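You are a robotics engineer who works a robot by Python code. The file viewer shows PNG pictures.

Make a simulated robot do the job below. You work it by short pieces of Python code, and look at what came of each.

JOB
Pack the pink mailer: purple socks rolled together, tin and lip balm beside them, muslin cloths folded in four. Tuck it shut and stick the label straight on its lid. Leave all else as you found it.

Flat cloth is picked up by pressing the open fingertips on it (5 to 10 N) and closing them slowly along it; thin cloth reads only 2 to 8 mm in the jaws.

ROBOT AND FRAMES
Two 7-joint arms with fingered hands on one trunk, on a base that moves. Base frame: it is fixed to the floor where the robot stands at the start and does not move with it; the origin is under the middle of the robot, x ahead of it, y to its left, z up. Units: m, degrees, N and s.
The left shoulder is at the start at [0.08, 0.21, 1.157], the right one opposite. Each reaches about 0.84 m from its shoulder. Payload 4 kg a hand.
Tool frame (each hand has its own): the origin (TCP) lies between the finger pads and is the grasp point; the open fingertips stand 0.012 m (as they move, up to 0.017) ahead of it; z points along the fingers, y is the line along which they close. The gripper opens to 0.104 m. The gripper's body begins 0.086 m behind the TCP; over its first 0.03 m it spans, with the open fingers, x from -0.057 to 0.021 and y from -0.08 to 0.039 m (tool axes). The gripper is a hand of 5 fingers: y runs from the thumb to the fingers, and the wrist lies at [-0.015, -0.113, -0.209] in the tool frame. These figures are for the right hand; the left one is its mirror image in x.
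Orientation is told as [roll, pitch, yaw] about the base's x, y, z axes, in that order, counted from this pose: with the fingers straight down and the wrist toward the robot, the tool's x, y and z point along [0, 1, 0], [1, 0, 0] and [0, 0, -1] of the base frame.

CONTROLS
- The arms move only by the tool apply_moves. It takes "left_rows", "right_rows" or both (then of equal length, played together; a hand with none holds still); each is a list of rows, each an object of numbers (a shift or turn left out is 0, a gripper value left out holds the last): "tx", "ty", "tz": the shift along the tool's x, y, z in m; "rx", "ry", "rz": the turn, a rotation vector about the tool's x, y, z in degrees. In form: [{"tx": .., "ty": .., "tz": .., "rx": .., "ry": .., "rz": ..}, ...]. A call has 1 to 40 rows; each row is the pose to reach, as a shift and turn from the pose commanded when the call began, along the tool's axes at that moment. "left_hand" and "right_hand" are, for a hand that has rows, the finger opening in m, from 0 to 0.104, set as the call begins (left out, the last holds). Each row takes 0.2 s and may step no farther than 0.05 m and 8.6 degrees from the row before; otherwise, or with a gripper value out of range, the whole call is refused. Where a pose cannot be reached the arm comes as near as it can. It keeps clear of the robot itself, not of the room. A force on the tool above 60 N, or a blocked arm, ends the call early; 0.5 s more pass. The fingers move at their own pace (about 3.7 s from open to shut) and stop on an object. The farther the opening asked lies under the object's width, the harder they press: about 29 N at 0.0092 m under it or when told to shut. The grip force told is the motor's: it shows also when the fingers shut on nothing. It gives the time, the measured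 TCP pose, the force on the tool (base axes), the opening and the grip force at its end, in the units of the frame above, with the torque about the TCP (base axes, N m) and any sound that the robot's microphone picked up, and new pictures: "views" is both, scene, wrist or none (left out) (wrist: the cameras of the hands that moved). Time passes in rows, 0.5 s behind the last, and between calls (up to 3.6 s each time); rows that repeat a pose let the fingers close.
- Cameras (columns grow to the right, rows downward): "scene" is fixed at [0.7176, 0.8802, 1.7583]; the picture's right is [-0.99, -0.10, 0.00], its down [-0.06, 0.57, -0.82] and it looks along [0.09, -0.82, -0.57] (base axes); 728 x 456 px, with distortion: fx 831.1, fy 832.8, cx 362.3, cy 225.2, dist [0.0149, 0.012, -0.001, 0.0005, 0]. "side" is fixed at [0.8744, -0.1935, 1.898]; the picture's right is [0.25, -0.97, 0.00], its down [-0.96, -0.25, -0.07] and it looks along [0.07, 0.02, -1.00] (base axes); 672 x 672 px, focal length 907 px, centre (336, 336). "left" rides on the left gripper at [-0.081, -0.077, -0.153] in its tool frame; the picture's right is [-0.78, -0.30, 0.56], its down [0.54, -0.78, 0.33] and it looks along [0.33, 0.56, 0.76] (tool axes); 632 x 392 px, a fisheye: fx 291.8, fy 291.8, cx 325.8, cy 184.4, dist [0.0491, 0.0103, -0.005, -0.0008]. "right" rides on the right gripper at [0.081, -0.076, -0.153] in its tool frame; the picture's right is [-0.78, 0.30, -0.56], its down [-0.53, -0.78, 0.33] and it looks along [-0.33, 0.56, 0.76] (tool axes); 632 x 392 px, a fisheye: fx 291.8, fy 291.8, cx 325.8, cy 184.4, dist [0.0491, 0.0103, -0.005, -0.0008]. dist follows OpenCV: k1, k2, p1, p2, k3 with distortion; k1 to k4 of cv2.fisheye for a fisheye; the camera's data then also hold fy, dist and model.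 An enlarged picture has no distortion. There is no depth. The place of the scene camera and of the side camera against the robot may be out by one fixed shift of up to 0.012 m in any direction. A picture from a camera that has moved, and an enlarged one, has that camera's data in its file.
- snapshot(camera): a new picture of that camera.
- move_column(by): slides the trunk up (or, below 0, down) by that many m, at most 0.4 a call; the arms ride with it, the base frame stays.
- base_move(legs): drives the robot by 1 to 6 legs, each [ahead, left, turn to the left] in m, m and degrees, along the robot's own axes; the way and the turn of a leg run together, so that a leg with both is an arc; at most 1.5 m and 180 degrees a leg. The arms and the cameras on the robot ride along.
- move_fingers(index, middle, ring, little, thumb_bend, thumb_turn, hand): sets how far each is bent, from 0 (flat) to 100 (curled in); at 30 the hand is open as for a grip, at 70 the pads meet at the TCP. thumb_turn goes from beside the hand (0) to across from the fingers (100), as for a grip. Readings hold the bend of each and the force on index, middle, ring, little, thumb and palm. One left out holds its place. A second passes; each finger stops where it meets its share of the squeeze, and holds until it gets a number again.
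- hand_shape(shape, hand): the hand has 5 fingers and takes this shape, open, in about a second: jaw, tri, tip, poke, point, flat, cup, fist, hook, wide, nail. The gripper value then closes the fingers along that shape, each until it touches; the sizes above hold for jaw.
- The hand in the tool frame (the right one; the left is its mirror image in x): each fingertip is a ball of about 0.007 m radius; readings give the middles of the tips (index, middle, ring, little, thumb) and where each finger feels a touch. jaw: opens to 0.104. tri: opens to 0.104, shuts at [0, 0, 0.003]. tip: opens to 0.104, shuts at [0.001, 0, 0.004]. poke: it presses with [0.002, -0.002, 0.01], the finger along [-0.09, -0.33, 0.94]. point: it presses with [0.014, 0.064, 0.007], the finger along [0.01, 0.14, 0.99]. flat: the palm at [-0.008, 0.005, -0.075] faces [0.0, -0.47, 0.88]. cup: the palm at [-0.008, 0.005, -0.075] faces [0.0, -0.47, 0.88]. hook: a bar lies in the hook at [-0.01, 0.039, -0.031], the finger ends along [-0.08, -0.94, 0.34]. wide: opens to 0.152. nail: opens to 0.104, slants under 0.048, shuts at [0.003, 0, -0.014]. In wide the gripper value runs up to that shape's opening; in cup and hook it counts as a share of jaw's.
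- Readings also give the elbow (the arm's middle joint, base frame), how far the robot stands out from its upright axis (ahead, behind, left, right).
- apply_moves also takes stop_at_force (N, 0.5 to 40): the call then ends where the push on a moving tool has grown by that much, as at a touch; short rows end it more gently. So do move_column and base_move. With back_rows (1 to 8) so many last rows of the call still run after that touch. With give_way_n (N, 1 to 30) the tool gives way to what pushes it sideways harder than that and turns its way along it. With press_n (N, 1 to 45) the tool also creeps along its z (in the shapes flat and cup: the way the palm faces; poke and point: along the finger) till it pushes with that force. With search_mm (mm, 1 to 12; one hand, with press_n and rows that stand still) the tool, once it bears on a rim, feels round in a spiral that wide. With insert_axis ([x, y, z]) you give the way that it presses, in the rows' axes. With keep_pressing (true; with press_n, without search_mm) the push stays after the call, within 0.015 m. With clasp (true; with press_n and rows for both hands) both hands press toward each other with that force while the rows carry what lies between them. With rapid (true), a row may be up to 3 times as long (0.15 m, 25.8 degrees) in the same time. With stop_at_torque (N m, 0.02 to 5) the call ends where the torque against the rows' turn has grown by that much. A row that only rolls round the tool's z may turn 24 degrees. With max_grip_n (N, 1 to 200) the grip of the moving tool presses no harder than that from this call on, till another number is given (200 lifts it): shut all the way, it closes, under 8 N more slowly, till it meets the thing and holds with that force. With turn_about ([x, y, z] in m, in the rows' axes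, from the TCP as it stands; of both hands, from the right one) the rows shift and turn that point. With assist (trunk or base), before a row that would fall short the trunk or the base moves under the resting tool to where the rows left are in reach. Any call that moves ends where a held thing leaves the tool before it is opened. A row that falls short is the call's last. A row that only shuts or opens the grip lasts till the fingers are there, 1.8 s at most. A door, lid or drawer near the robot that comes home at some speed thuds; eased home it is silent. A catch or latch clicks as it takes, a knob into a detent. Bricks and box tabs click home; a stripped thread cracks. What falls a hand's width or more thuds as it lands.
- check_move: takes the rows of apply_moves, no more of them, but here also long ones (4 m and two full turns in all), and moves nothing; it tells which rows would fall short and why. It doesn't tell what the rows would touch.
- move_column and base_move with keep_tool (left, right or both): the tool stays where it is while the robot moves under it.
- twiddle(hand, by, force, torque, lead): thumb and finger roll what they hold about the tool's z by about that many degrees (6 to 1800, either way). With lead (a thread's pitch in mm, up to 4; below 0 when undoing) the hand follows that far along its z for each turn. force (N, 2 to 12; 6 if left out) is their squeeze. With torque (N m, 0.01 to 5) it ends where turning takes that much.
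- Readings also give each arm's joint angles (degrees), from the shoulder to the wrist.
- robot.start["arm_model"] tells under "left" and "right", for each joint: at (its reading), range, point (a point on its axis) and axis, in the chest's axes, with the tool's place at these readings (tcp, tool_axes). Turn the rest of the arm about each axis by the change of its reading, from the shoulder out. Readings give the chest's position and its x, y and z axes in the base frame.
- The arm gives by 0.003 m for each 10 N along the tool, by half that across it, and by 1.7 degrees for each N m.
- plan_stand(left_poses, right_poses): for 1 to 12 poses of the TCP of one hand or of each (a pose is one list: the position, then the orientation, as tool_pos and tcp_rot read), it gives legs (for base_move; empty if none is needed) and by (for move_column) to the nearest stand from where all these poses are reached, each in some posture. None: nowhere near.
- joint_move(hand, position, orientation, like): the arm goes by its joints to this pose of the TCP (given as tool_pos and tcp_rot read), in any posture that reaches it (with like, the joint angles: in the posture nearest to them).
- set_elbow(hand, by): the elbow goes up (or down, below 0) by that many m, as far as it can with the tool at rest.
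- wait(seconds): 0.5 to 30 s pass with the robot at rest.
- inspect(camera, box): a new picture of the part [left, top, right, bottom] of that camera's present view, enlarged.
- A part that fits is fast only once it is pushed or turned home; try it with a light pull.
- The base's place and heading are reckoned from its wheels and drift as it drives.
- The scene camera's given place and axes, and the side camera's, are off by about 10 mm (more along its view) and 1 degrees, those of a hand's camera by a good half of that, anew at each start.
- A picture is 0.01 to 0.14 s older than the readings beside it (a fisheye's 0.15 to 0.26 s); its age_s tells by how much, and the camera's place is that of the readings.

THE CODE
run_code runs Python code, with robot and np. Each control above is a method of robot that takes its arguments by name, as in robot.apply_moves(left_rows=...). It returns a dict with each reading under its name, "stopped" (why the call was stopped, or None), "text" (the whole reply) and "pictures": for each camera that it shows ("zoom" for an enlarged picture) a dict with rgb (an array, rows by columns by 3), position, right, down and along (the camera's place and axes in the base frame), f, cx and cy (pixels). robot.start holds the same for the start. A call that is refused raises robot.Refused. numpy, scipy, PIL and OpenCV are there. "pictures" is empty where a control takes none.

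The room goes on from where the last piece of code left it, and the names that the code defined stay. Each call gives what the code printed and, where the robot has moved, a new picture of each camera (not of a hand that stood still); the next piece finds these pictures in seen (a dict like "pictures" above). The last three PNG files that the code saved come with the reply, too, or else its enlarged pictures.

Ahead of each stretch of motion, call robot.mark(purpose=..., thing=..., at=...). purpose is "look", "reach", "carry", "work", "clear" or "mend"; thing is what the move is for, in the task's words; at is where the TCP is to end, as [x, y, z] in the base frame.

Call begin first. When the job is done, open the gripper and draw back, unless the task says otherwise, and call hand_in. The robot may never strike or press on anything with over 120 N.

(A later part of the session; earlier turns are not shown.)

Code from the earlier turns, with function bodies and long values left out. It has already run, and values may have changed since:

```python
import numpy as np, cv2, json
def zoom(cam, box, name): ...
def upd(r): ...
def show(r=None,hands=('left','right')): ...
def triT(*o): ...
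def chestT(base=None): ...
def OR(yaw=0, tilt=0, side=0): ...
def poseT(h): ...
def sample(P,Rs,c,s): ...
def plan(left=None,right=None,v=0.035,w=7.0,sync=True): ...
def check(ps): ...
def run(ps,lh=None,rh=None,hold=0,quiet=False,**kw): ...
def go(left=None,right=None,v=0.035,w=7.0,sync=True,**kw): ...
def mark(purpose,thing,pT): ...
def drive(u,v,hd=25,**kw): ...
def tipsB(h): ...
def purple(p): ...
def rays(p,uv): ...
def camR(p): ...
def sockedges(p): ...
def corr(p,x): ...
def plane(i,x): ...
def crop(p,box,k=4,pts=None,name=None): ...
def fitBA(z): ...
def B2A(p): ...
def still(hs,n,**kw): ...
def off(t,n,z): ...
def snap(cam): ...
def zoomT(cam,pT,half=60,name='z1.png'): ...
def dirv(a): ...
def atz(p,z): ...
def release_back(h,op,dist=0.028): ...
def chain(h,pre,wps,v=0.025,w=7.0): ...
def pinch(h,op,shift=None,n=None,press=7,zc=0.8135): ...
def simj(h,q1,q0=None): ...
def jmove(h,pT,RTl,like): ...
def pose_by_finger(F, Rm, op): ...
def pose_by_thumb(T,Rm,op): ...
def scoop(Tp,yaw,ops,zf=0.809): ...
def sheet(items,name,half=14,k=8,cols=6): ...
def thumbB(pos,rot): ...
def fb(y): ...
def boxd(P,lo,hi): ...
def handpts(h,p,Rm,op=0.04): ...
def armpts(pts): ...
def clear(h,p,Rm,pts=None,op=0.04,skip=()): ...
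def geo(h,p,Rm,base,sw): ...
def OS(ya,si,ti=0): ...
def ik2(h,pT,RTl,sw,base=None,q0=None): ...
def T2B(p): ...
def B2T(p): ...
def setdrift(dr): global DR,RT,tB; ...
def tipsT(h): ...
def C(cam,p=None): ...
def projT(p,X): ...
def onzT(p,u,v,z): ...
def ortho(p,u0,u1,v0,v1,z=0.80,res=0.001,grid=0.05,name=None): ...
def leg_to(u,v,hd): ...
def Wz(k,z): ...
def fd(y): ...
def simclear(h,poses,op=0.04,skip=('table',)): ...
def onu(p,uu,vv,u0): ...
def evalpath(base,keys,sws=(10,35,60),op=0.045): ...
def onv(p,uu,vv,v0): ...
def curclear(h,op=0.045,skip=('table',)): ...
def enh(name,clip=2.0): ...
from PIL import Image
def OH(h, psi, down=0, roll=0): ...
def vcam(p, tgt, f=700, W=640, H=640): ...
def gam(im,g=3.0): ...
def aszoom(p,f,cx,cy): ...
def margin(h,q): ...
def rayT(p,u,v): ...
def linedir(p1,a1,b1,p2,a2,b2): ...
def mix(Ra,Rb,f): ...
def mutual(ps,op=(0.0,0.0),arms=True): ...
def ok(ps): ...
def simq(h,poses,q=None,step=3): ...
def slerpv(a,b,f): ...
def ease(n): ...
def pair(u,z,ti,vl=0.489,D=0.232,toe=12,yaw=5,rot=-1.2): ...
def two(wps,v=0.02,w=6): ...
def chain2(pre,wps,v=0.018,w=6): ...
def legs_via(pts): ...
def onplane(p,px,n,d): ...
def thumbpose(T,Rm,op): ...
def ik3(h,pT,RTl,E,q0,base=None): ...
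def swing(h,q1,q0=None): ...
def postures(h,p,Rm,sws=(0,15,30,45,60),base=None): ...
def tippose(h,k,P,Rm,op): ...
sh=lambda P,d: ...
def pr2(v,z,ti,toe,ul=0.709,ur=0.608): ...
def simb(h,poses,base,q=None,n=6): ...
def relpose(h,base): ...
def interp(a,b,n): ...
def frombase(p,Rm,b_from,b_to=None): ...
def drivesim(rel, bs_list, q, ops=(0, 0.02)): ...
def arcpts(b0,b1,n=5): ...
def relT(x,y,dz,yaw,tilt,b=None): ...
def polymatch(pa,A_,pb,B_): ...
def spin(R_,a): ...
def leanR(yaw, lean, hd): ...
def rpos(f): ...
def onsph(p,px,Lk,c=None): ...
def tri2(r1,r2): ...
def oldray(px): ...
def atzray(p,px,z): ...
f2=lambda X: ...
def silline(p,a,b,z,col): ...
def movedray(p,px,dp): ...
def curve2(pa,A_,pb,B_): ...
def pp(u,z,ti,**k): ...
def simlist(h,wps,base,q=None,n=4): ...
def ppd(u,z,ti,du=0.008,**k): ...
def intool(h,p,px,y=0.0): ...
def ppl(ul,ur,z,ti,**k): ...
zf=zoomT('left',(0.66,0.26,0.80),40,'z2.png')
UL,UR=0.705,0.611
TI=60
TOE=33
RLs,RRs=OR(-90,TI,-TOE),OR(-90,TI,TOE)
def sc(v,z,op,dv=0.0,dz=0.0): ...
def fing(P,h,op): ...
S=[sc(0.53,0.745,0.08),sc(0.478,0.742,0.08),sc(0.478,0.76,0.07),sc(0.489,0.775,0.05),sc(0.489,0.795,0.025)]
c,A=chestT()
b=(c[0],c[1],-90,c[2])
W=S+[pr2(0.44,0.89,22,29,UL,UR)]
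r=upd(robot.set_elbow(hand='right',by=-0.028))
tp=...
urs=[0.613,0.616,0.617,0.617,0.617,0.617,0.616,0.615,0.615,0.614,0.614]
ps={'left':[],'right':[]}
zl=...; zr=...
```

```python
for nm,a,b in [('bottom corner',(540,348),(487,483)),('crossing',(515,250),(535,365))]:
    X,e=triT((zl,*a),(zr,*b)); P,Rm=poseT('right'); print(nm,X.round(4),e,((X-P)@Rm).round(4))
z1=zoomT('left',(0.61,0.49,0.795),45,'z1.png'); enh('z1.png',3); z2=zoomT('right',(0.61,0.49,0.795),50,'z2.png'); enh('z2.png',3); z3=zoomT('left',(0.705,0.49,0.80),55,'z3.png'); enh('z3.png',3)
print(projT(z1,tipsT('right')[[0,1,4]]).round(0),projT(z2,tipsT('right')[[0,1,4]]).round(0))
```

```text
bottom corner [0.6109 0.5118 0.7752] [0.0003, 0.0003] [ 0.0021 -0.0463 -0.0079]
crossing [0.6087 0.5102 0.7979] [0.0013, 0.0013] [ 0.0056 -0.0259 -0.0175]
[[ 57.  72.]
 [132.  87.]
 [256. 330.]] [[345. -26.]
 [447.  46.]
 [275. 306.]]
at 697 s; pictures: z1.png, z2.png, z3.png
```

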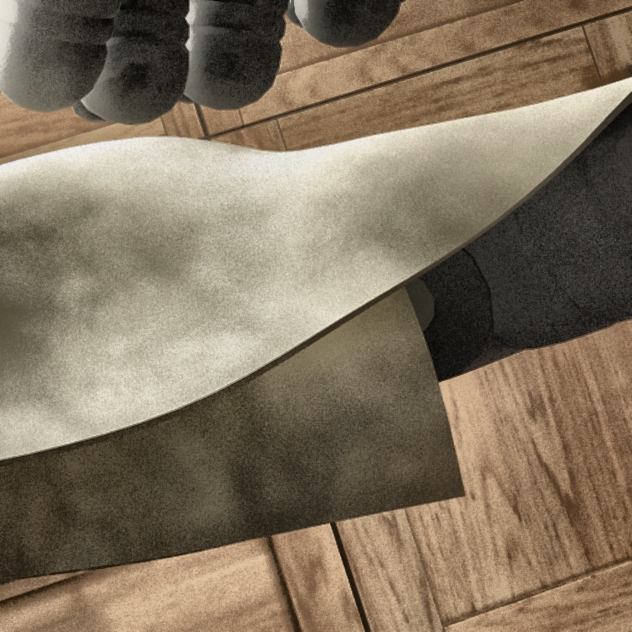

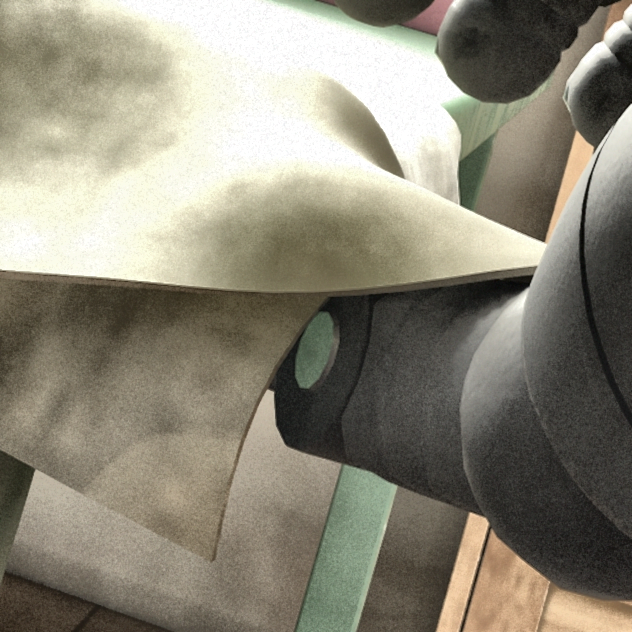

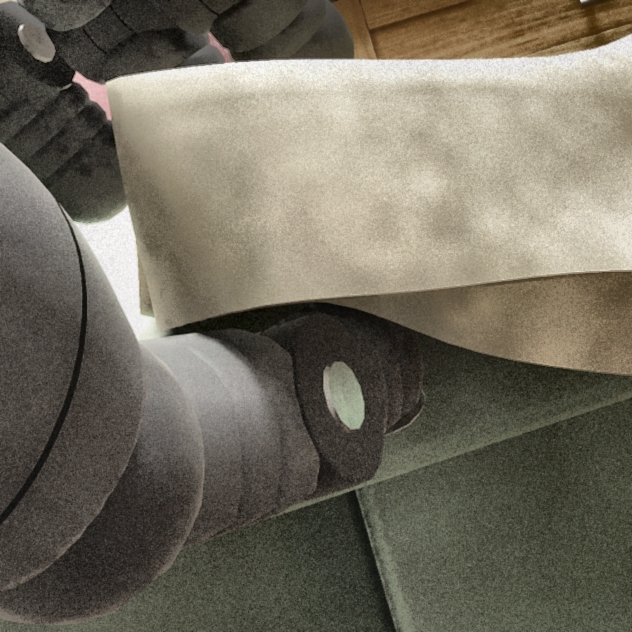

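```python
ps={'left':[],'right':[]}
for i,(vl,vr,z) in enumerate([(0.495,0.4908,0.796),(0.500,0.4912,0.799),(0.503,0.492,0.802),(0.504,0.4925,0.804),(0.504,0.493,0.805)]):
    op=max(0.0,0.024-0.028*(0.2*(i+1)+0.12))
    ps['left'].append(thumbpose((0.703,vl,z),RLs,op)); ps['right'].append(thumbpose((0.6145,vr,z),RRs,op))
run(ps,lh=0.0,rh=0.0,hold=3)
zl=zoomT('left',(0.655,0.50,0.81),100,'z2.png'); zr=zoomT('right',(0.655,0.50,0.81),100,'z1.png'); enh('z2.png'); enh('z1.png')
```

```text
t 699.1 stopped: None
  left T [0.7051 0.5022 0.8131] rot [-32.6, -60.0, -65.2] F [-0.1, 4.3, -1.3] open 0.0 grip 12.1 ff [0.0, 0.0, 0.1, 0.0, 0.1, 0.0] elbowT [0.8826 0.9971 0.748 ] q [19.4, 0.8, -29.1, 95.4, 107.2, -17.0, -88.4]
  right T [0.6125 0.4916 0.8133] rot [33.1, -60.1, -65.1] F [-0.3, -0.4, 1.9] open 0.0 grip 11.7 ff [0.0, 0.0, 0.0, 0.0, 0.1, 0.0] elbowT [0.4502 0.9892 0.747 ] q [20.2, 2.5, -27.1, 93.9, 106.9, -19.6, -86.8]
  base T [0.668  1.0601] -65.1 chest z 1.0476
    ["left joints allow a turn about the tool's z of: [330.0, -10.0]", "right joints allow a turn about the tool's z of: [10.0, -330.0]"]
at 699 s; pictures: scene, right, left, side, z2.png, z1.png
```

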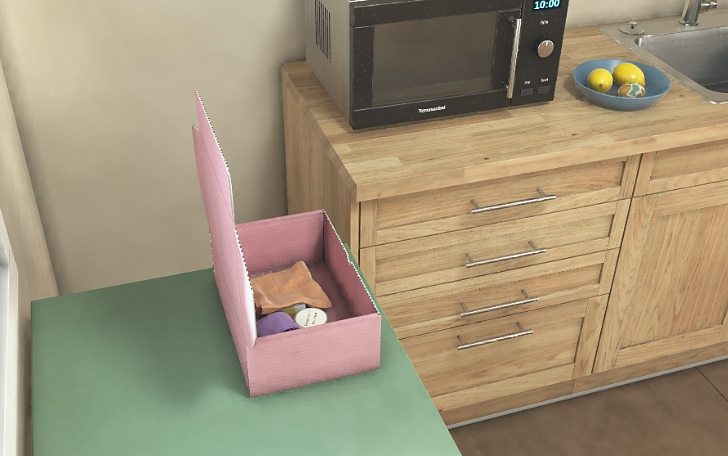

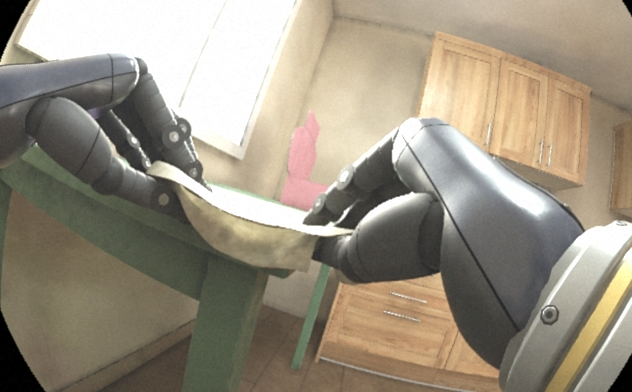

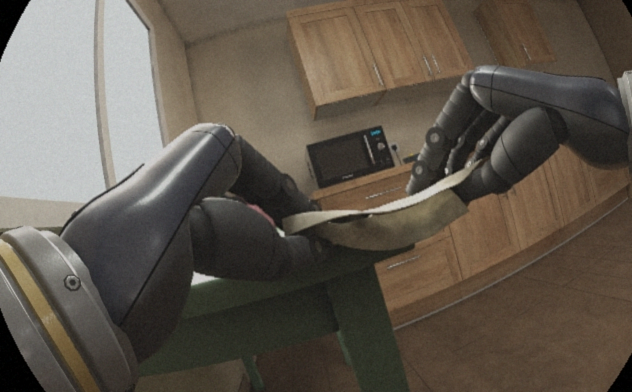

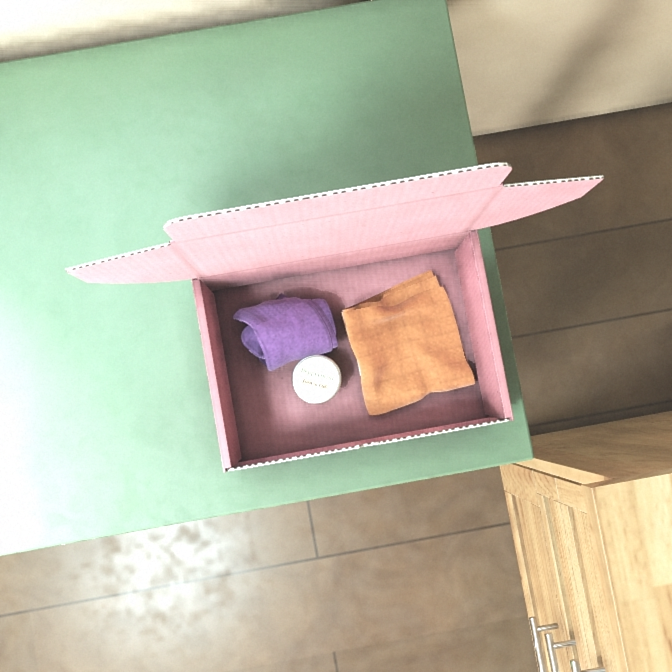

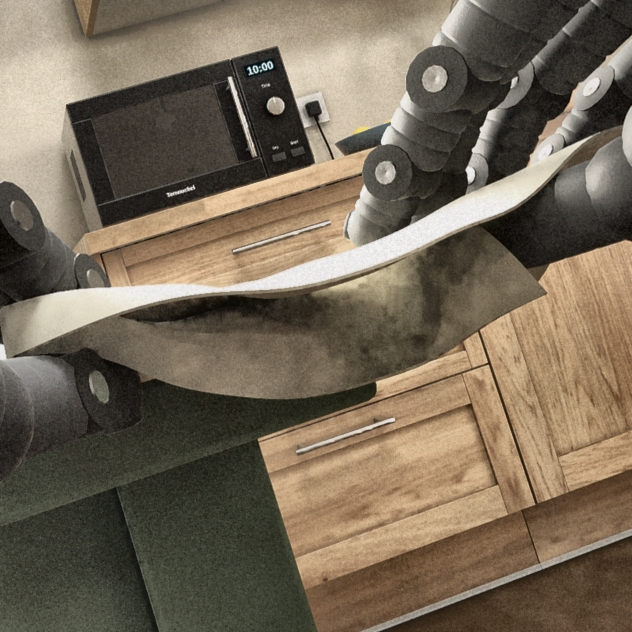

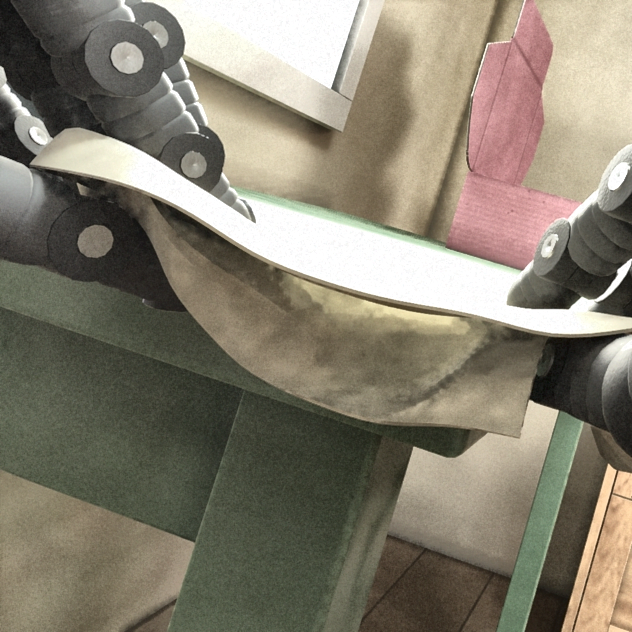

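```python
PL,RmL=poseT('left'); PR,RmR=poseT('right')
X,e=triT((zl,5,357),(zr,32,166)); print('fold corner',X.round(4),e,(X-PL).round(4))
X,e=triT((zl,545,293),(zr,519,436)); print('bottom corner',X.round(4),e,(X-PR).round(4))
print('far end',[onzT(zf,*px,z).round(3).tolist() for px,z in [((45,420),0.81),((60,460),0.80),((190,367),0.805),((300,285),0.805),((360,240),0.805)]])
def pr3(v,z,ti,toe,ul=0.707,ur=0.611,dv=0.005): 
    (a,Ra),(b,Rb)=pr2(v,z,ti,toe,ul,ur); return (a+np.array([0,dv/2,0]),Ra),(b-np.array([0,dv/2,0]),Rb)
ps=two([pr3(0.488,0.838,52,32,dv=0.009),pr3(0.465,0.872,36,30,dv=0.008),pr3(0.44,0.892,22,29,dv=0.006)],v=0.013,w=5)
for h in ps: print(simq(h,ps[h]))
print(min(mutual(ps)))
if ok(ps):
    mark('work','beige muslin cloth',(0.707,0.272,0.831)); run(ps,hold=1)
    zl=zoomT('left',(0.655,0.43,0.85),110,'z2.png'); zr=zoomT('right',(0.655,0.43,0.85),110,'z1.png'); enh('z2.png'); enh('z1.png')
```

```text
fold corner [0.7231 0.5248 0.8183] [0.0005, 0.0005] [0.018  0.0226 0.0052]
bottom corner [0.6072 0.5263 0.7969] [0.0002, 0.0002] [-0.0053  0.0347 -0.0164]
far end [[0.723, 0.246, 0.81], [0.725, 0.25, 0.8], [0.687, 0.255, 0.805], [0.653, 0.248, 0.805], [0.634, 0.244, 0.805]]
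[[19, 2, -30, 96, 95, -15, -75], [8, 10, -20, 103, 30, -27, -3], [3, 25, -16, 102, 18, -51, 17], [2, 38, -15, 95, 19, -67, 23], [2, 38, -15, 95, 19, -67, 23]]
[[21, 4, -28, 95, 96, -18, -75], [12, 12, -20, 102, 37, -29, -9], [7, 25, -16, 101, 23, -51, 13], [5, 38, -15, 94, 23, -67, 21], [5, 38, -15, 94, 23, -67, 21]]
(0.049, 14, 14)
t 701.7 stopped: None
  left T [0.7067 0.4432 0.8919] rot [-29.1, -21.9, -65.0] F [-0.5, 3.0, -1.4] open 0.0 grip 12.0 ff [0.0, 0.1, 0.0, 0.1, 0.1, 0.1] elbowT [0.905 0.812 0.801] q [6.7, 38.4, -20.7, 96.3, 21.2, -66.5, 26.4]
  right T [0.6112 0.4368 0.892 ] rot [28.8, -21.8, -64.7] F [-1.8, -0.5, 0.2] open 0.0 grip 12.3 ff [0.1, 0.0, 0.0, 0.0, 0.0, 0.1] elbowT [0.4237 0.8105 0.803 ] q [8.8, 39.1, -20.3, 95.2, 23.6, -66.7, 24.0]
  base T [0.6681 1.0602] -65.1 chest z 1.0473
    ["left joints allow a turn about the tool's z of: [180.0, -180.0]", "right joints allow a turn about the tool's z of: [180.0, -180.0]"]
at 702 s; pictures: scene, right, left, side, z2.png, z1.png
```

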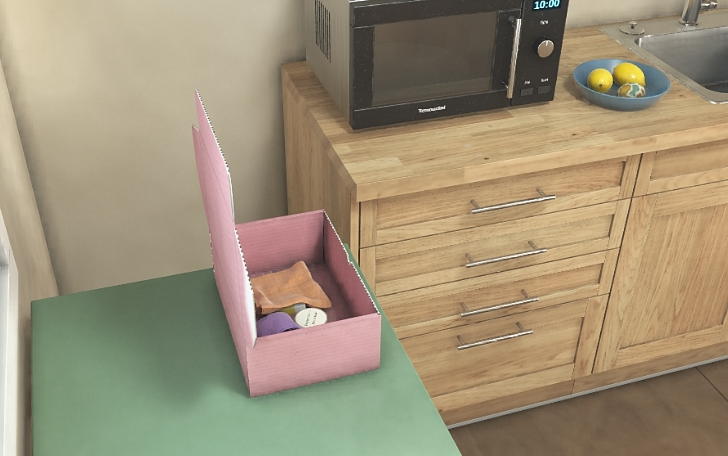

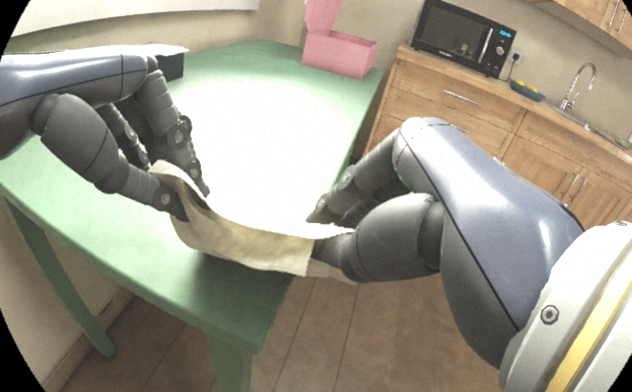

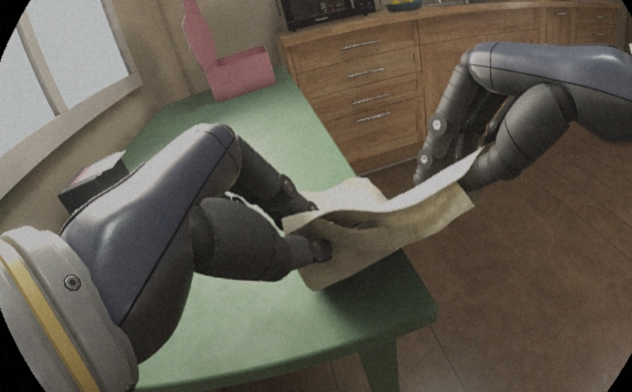

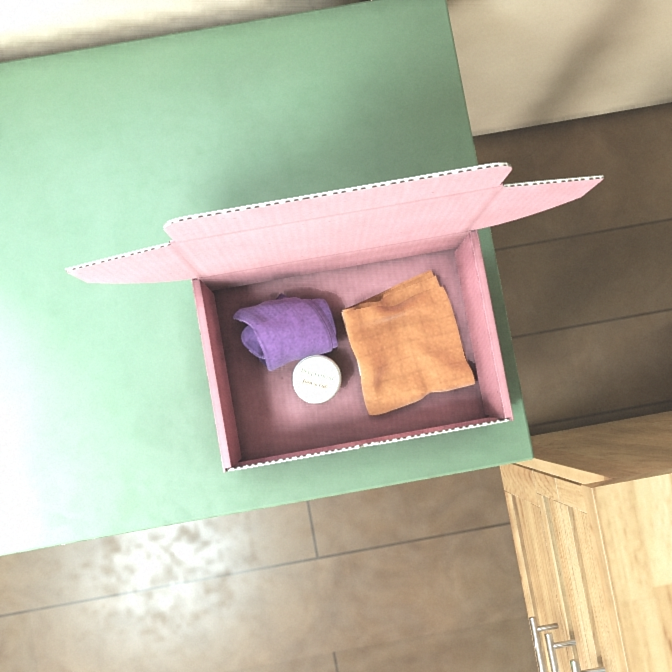

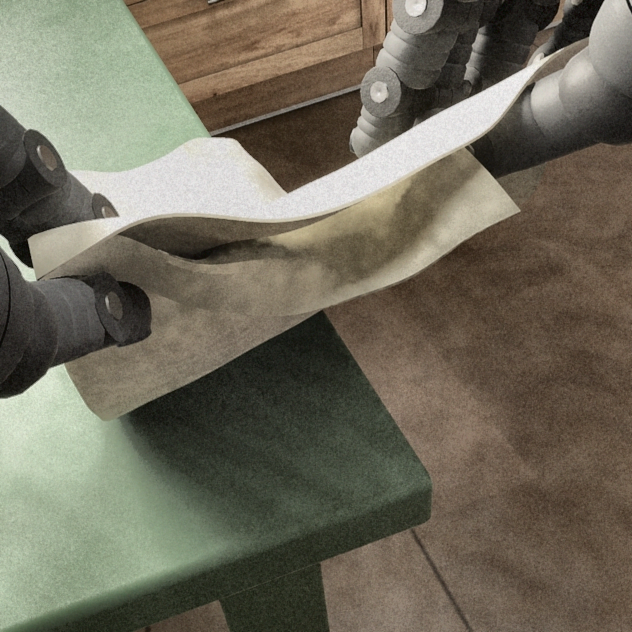

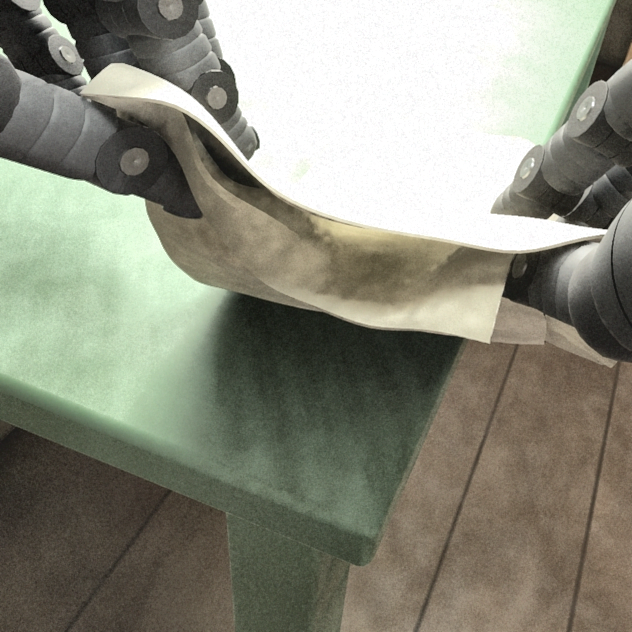

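```python
r=upd(robot.base_move(legs=[[0.10,0,0]])); show(r)
ps=two([pr3(0.315,0.878,8,28,dv=-0.002),pr3(0.294,0.855,-5,27,dv=-0.007),pr3(0.283,0.831,-14,27,dv=-0.009)],v=0.012,w=5)
for h in ps: print(simq(h,ps[h]))
print(min(mutual(ps)))
if ok(ps):
    run(ps,hold=1)
    zl=zoomT('left',(0.655,0.29,0.815),115,'z2.png'); zr=zoomT('right',(0.655,0.29,0.815),115,'z1.png'); enh('z2.png'); Image.fromarray(gam(zr['rgb'],2)).save('z1.png')
```

```text
t 703.5 stopped: None
  left T [0.7066 0.3443 0.8927] rot [-29.1, -22.1, -65.0] F [-0.7, 2.7, -0.4] open 0.0 grip 12.1 ff [0.0, 0.1, 0.0, 0.0, 0.0, 0.0] elbowT [0.9038 0.7131 0.8   ] q [6.8, 38.3, -20.7, 96.4, 21.2, -66.5, 26.3]
  right T [0.6111 0.3379 0.8927] rot [28.7, -21.9, -64.6] F [-1.1, 0.0, 0.1] open 0.0 grip 11.8 ff [0.1, 0.1, 0.0, 0.1, 0.0, 0.0] elbowT [0.4234 0.7112 0.803 ] q [8.8, 39.1, -20.3, 95.3, 23.5, -66.6, 24.0]
  base T [0.6645 0.9592] -64.7 chest z 1.0473
[[6, 41, -20, 93, 22, -68, 27], [4, 53, -19, 76, 26, -77, 29], [1, 63, -18, 55, 30, -80, 28], [0, 67, -17, 44, 32, -80, 26]]
[[9, 41, -20, 93, 24, -68, 24], [6, 52, -19, 77, 28, -78, 27], [4, 61, -18, 59, 31, -82, 27], [2, 65, -17, 49, 33, -82, 26]]
(0.037, 14, 14)
t 705.8 stopped: None
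  left T [0.7067 0.2788 0.8309] rot [-27.2, 14.1, -64.9] F [-1.2, 2.5, 0.0] open 0.0 grip 11.7 ff [0.0, 0.0, 0.0, 0.1, 0.1, 0.0] elbowT [0.8821 0.615  0.91  ] q [-0.2, 66.5, -16.5, 45.9, 31.7, -81.0, 26.5]
  right T [0.6112 0.2874 0.831 ] rot [26.9, 14.1, -64.8] F [-2.6, 1.6, -1.0] open 0.0 grip 12.0 ff [0.0, 0.0, 0.0, 0.0, 0.0, 0.0] elbowT [0.4413 0.6199 0.902 ] q [2.1, 64.7, -17.0, 49.9, 32.3, -83.2, 26.2]
  base T [0.6645 0.9592] -64.7 chest z 1.0473
    ["left joints allow a turn about the tool's z of: [60.0, -50.0]", "right joints allow a turn about the tool's z of: [60.0, -60.0]"]
at 706 s; pictures: scene, right, left, side, z2.png, z1.png
```

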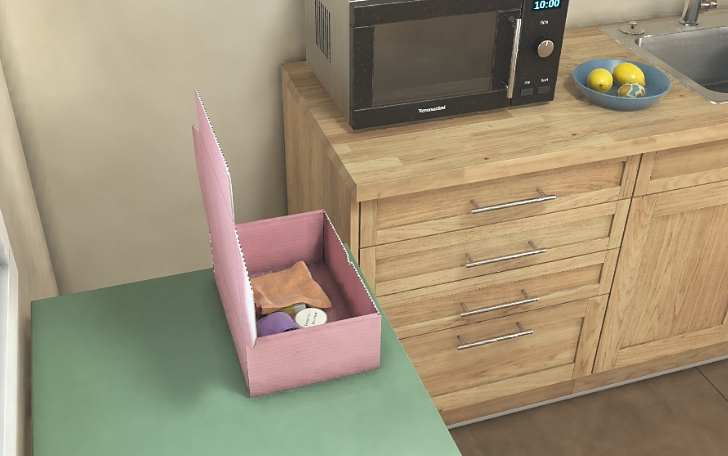

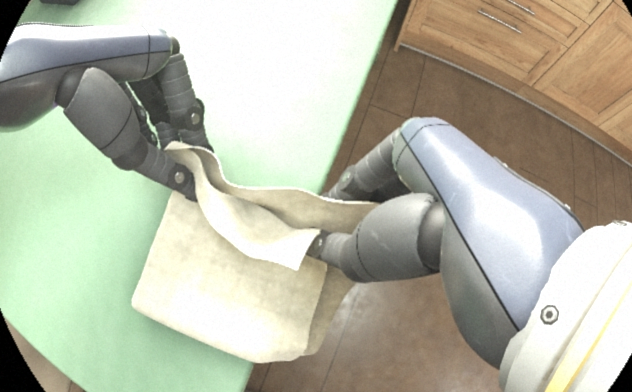

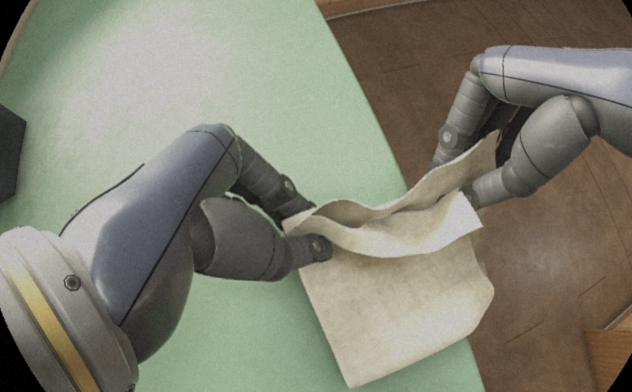

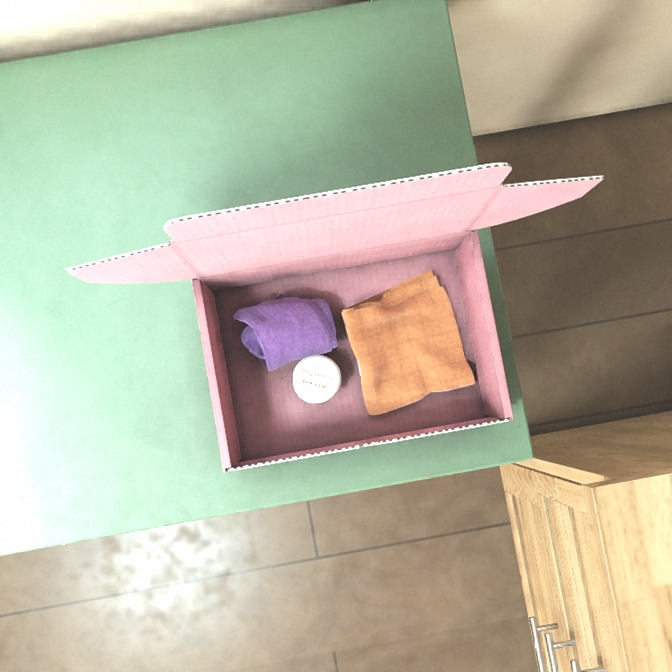

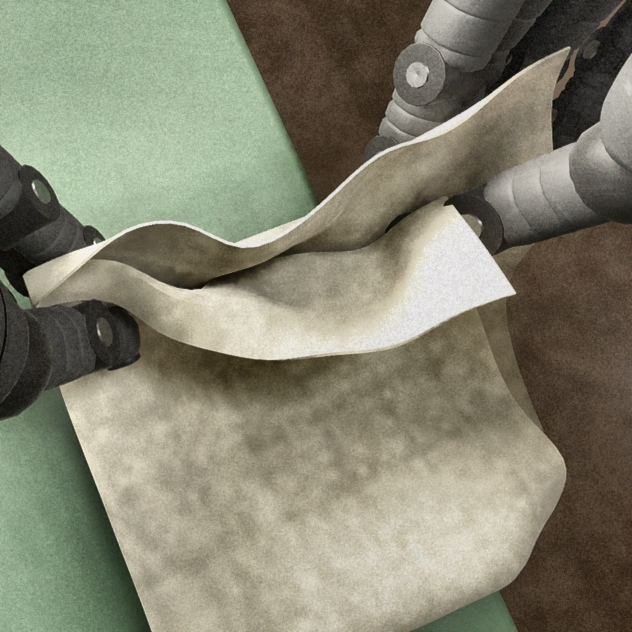

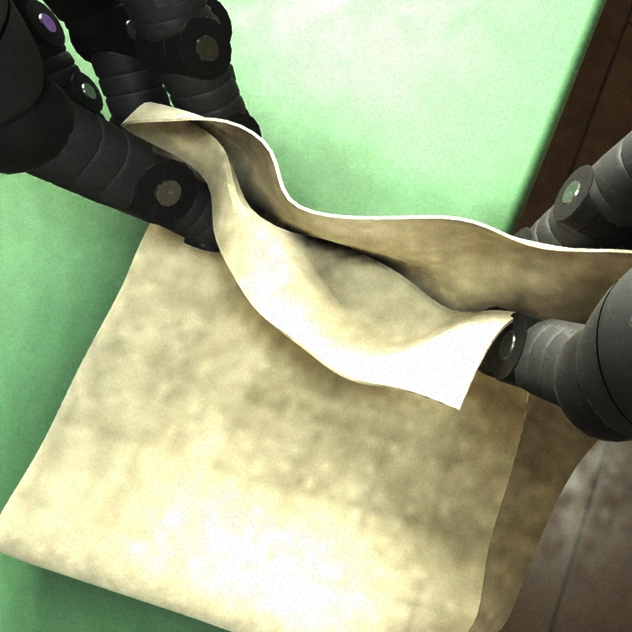

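```python
print(tipsT('left')[4].round(4),tipsT('right')[4].round(4))
TL=[(0.705,0.286,0.829),(0.704,0.288,0.827),(0.703,0.287,0.826),(0.703,0.283,0.825),(0.703,0.276,0.8245),(0.703,0.268,0.8245),(0.703,0.259,0.8245),(0.703,0.250,0.8245),(0.703,0.241,0.8255),(0.704,0.233,0.83),(0.706,0.226,0.84),(0.709,0.222,0.856),(0.712,0.222,0.875),(0.715,0.225,0.893)]
TR=[(0.614,0.295,0.829),(0.618,0.298,0.827),(0.623,0.297,0.825),(0.628,0.292,0.824),(0.632,0.284,0.824),(0.634,0.275,0.824),(0.635,0.265,0.824),(0.635,0.255,0.824),(0.635,0.245,0.825),(0.634,0.235,0.829),(0.631,0.227,0.839),(0.626,0.222,0.855),(0.619,0.222,0.874),(0.612,0.225,0.893)]
tis=np.interp(np.arange(14),[0,3,8,13],[-13,-7,6,16]); toes=np.interp(np.arange(14),[0,5,9,13],[28,33,33,28])
ps={'left':[],'right':[]}
for i in range(14):
    op=min(0.024,0.028*(0.2*(i+1)+0.1))
    ps['left'].append(thumbpose(TL[i],OR(-90,tis[i],-toes[i]),op)); ps['right'].append(thumbpose(TR[i],OR(-90,tis[i],toes[i]),op))
print(min(mutual(ps,(0.024,0.024))),[fing(P,'left',0.024)[0] for P in ps['left']][:9])
for h in ps: print(simq(h,ps[h]))
if ok(ps):
    mark('clear','beige muslin cloth',ps['left'][-1][0]); run(ps,lh=0.024,rh=0.024,hold=1)
    zl=zoomT('left',(0.655,0.31,0.805),110,'z2.png'); zr=zoomT('right',(0.655,0.31,0.805),110,'z1.png'); enh('z2.png'); Image.fromarray(gam(zr['rgb'],2)).save('z1.png')
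    o1=ortho(zl,0.55,0.76,0.20,0.42,0.808,0.0004); o2=ortho(zr,0.55,0.76,0.20,0.42,0.808,0.0004); Image.fromarray(np.hstack([o1,gam(o2,2)])).save('a.png')
```

```text
[0.7064 0.2881 0.8288] [0.612  0.2943 0.8296]
(0.041, 0, 0) [np.float64(0.812), np.float64(0.81), np.float64(0.809), np.float64(0.808), np.float64(0.809), np.float64(0.811), np.float64(0.812), np.float64(0.814), np.float64(0.817)]
[[0, 67, -16, 44, 32, -79, 26], [0, 62, -15, 48, 32, -72, 24], [1, 61, -14, 48, 34, -63, 20], [0, 61, -14, 46, 35, -55, 15], [1, 64, -15, 49, 31, -56, 16], [1, 64, -16, 53, 29, -57, 17]]
[[2, 64, -16, 49, 33, -81, 25], [2, 61, -16, 52, 33, -74, 25], [1, 60, -15, 51, 34, -64, 21], [1, 61, -14, 46, 35, -55, 15], [2, 63, -16, 50, 32, -56, 15], [3, 64, -16, 53, 30, -57, 16]]
t 709.8 stopped: None
  left T [0.7163 0.2059 0.9011] rot [-28.0, -15.8, -64.8] F [-1.2, 2.2, -1.0] open 0.0255 grip 0.0 ff [0.1, 0.1, 0.1, 0.0, 0.0, 0.0] elbowT [0.8877 0.6223 0.896 ] q [1.2, 63.5, -14.9, 53.8, 28.7, -58.0, 17.1]
  right T [0.6104 0.2058 0.9012] rot [28.2, -16.1, -65.0] F [-0.5, 0.8, 0.5] open 0.0237 grip 0.1 ff [0.0, 0.1, 0.0, 0.0, 0.0, 0.1] elbowT [0.4421 0.624  0.894 ] q [2.2, 63.1, -15.2, 54.3, 29.7, -57.8, 16.4]
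  base T [0.6645 0.9592] -64.7 chest z 1.0473
    ["left joints allow a turn about the tool's z of: [60.0, -70.0]", "right joints allow a turn about the tool's z of: [80.0, -60.0]"]
at 710 s; pictures: scene, right, left, side, z2.png, z1.png, a.png
```

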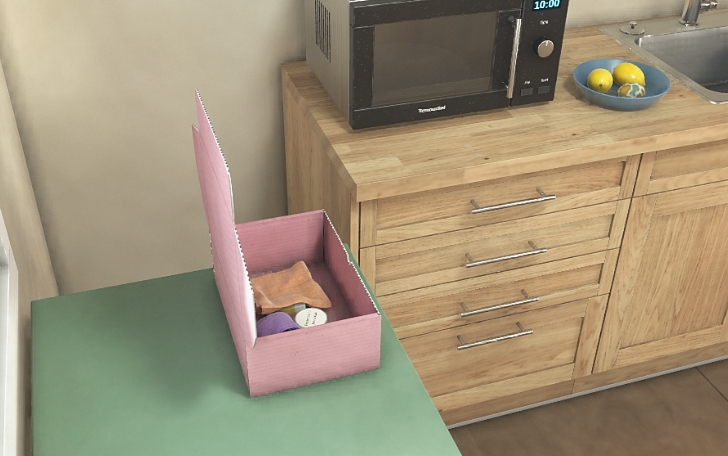

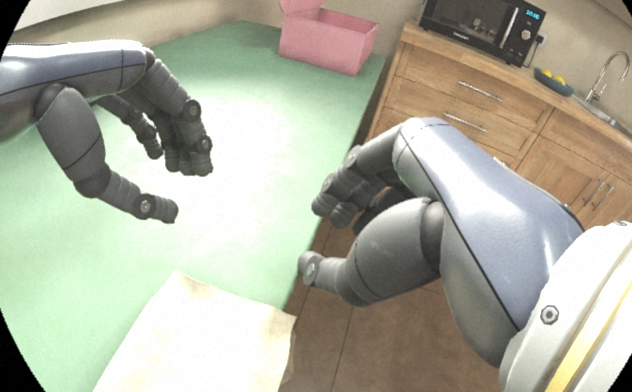

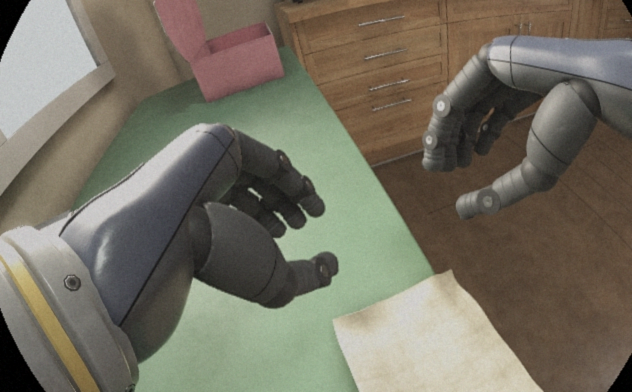

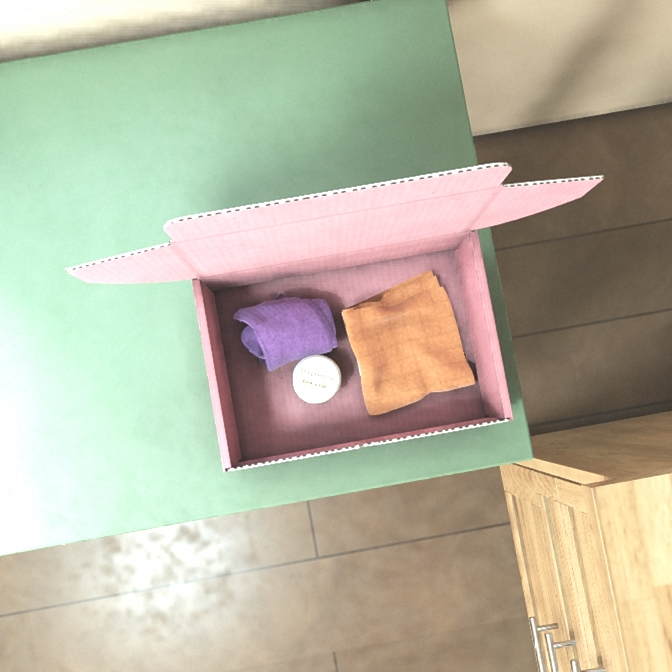

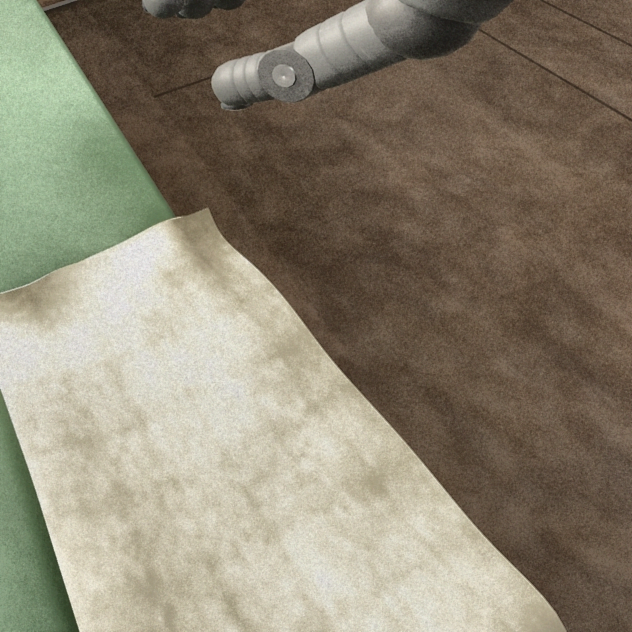

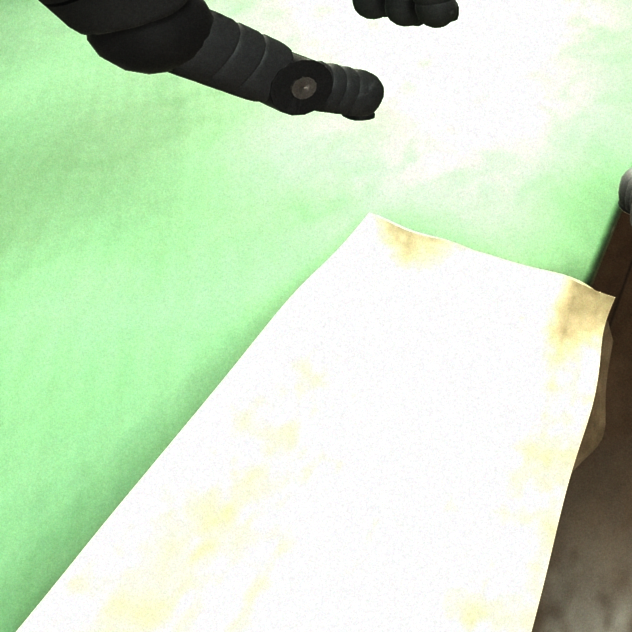

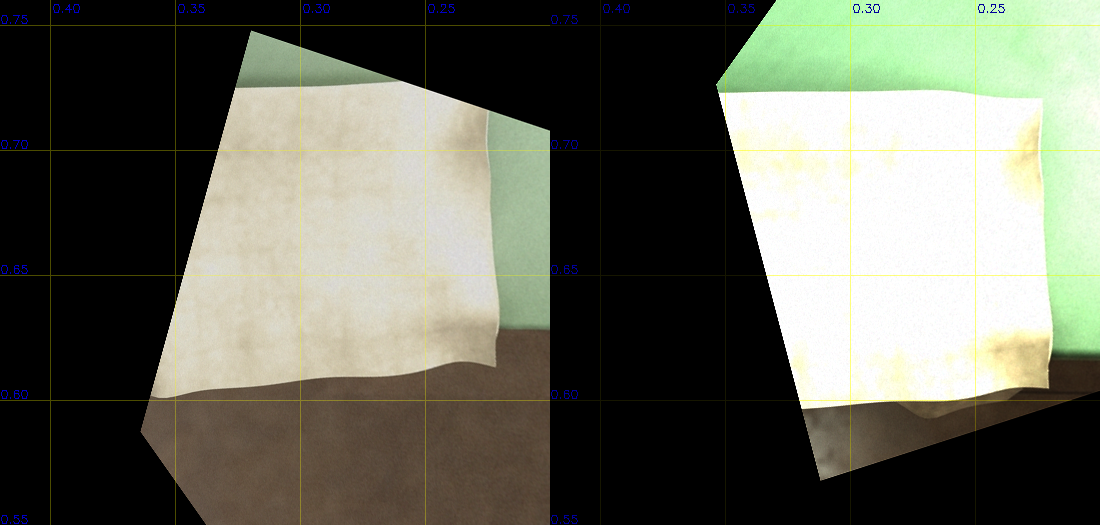

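```python
zl=C('left',zoom('left',[260,150,632,392],'z2.png')); zr=C('right',zoom('right',[0,150,372,392],'z1.png'))
o1=ortho(zl,0.55,0.76,0.19,0.43,0.808,0.0004); o2=ortho(zr,0.55,0.76,0.19,0.43,0.808,0.0004); Image.fromarray(np.hstack([o1,gam(o2,2)])).save('a.png')
```

```text
at 710 s; pictures: z2.png, z1.png, a.png
```

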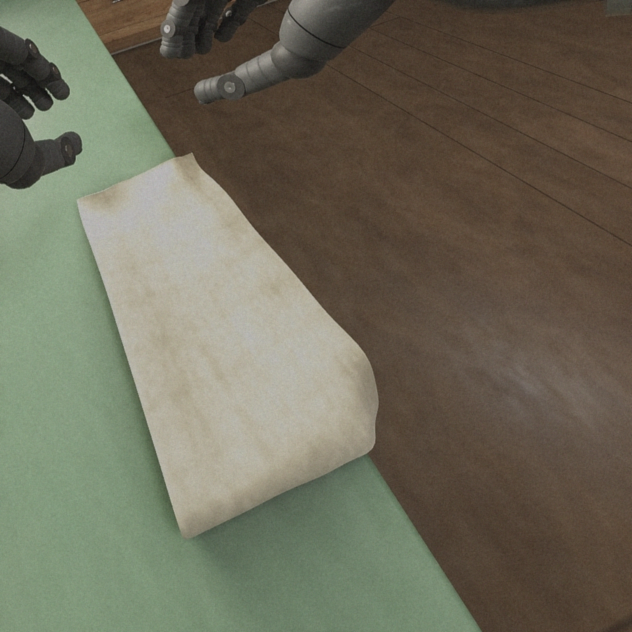

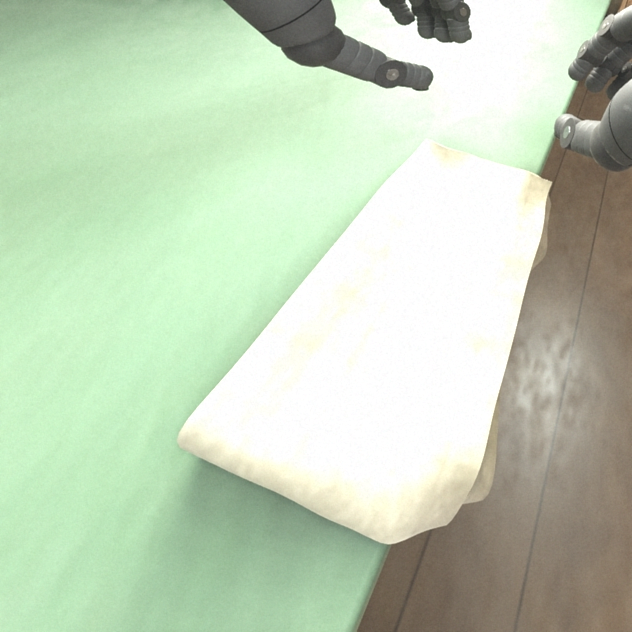

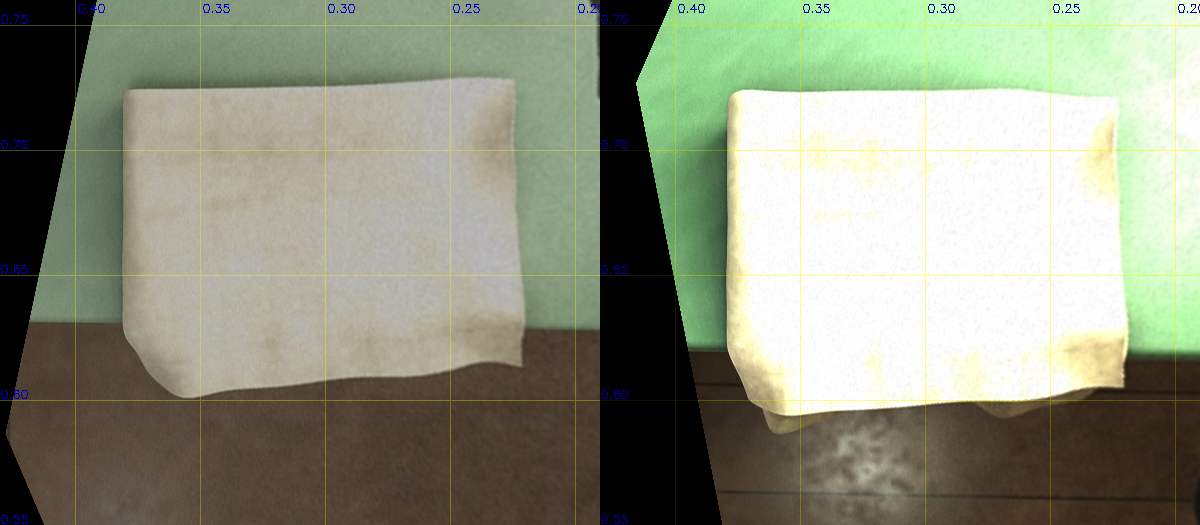

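```python
LP=(np.array([0.665,0.335,0.87]),OR(-90,0,-5)); RP=(np.array([0.47,0.33,0.86]),OR(-62,38,18))
ps=plan(left=[LP],right=[RP],v=0.02,w=5)
for h in ps: print(simq(h,ps[h]))
print(min(mutual(ps,(0.03,0.024))))
if ok(ps):
    mark('look','beige muslin cloth',RP[0]); run(ps,lh=0.036,hold=1)
    zr=zoomT('right',(0.61,0.30,0.79),75,'z1.png'); enh('z1.png')
    v=vcam(zr,(0.61,0.30,0.79),f=1100); Image.fromarray(gam(v['rgb'],1.6)).save('a.png'); print(B2T(zr['position']))
```

```text
[[1, 63, -16, 54, 27, -59, 18], [-1, 62, -20, 62, 20, -70, 25], [-3, 62, -23, 67, 15, -80, 30], [-7, 62, -27, 69, 11, -90, 34], [-7, 62, -28, 70, 11, -92, 34]]
[[4, 62, -15, 56, 32, -58, 14], [11, 52, -14, 68, 42, -59, -3], [18, 44, -11, 75, 55, -62, -21], [25, 39, -8, 77, 68, -69, -40], [26, 38, -8, 77, 70, -70, -43]]
(0.056, 14, 14)
t 713.2 stopped: None
  left T [0.665  0.3352 0.87  ] rot [-4.8, -0.3, -64.8] F [0.2, 1.2, -0.7] open 0.0363 grip 0.0 ff [0.0, 0.0, 0.0, 0.0, 0.0, 0.0] elbowT [0.8567 0.6269 0.891 ] q [-6.7, 61.9, -28.1, 70.8, 10.9, -92.4, 34.8]
  right T [0.4699 0.3305 0.8604] rot [18.2, -38.1, -36.9] F [0.7, -0.2, 0.7] open 0.0237 grip 0.0 ff [0.0, 0.0, 0.0, 0.0, 0.0, 0.1] elbowT [0.3773 0.7329 0.799 ] q [27.1, 38.1, -9.4, 77.7, 70.3, -69.6, -42.0]
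  base T [0.6645 0.9592] -64.7 chest z 1.0475
    ["left joints allow a turn about the tool's z of: [100.0, -80.0]", "right joints allow a turn about the tool's z of: [230.0, -120.0]"]
[0.4138 0.4873 0.9454]
at 713 s; pictures: scene, right, left, side, z1.png, a.png
```

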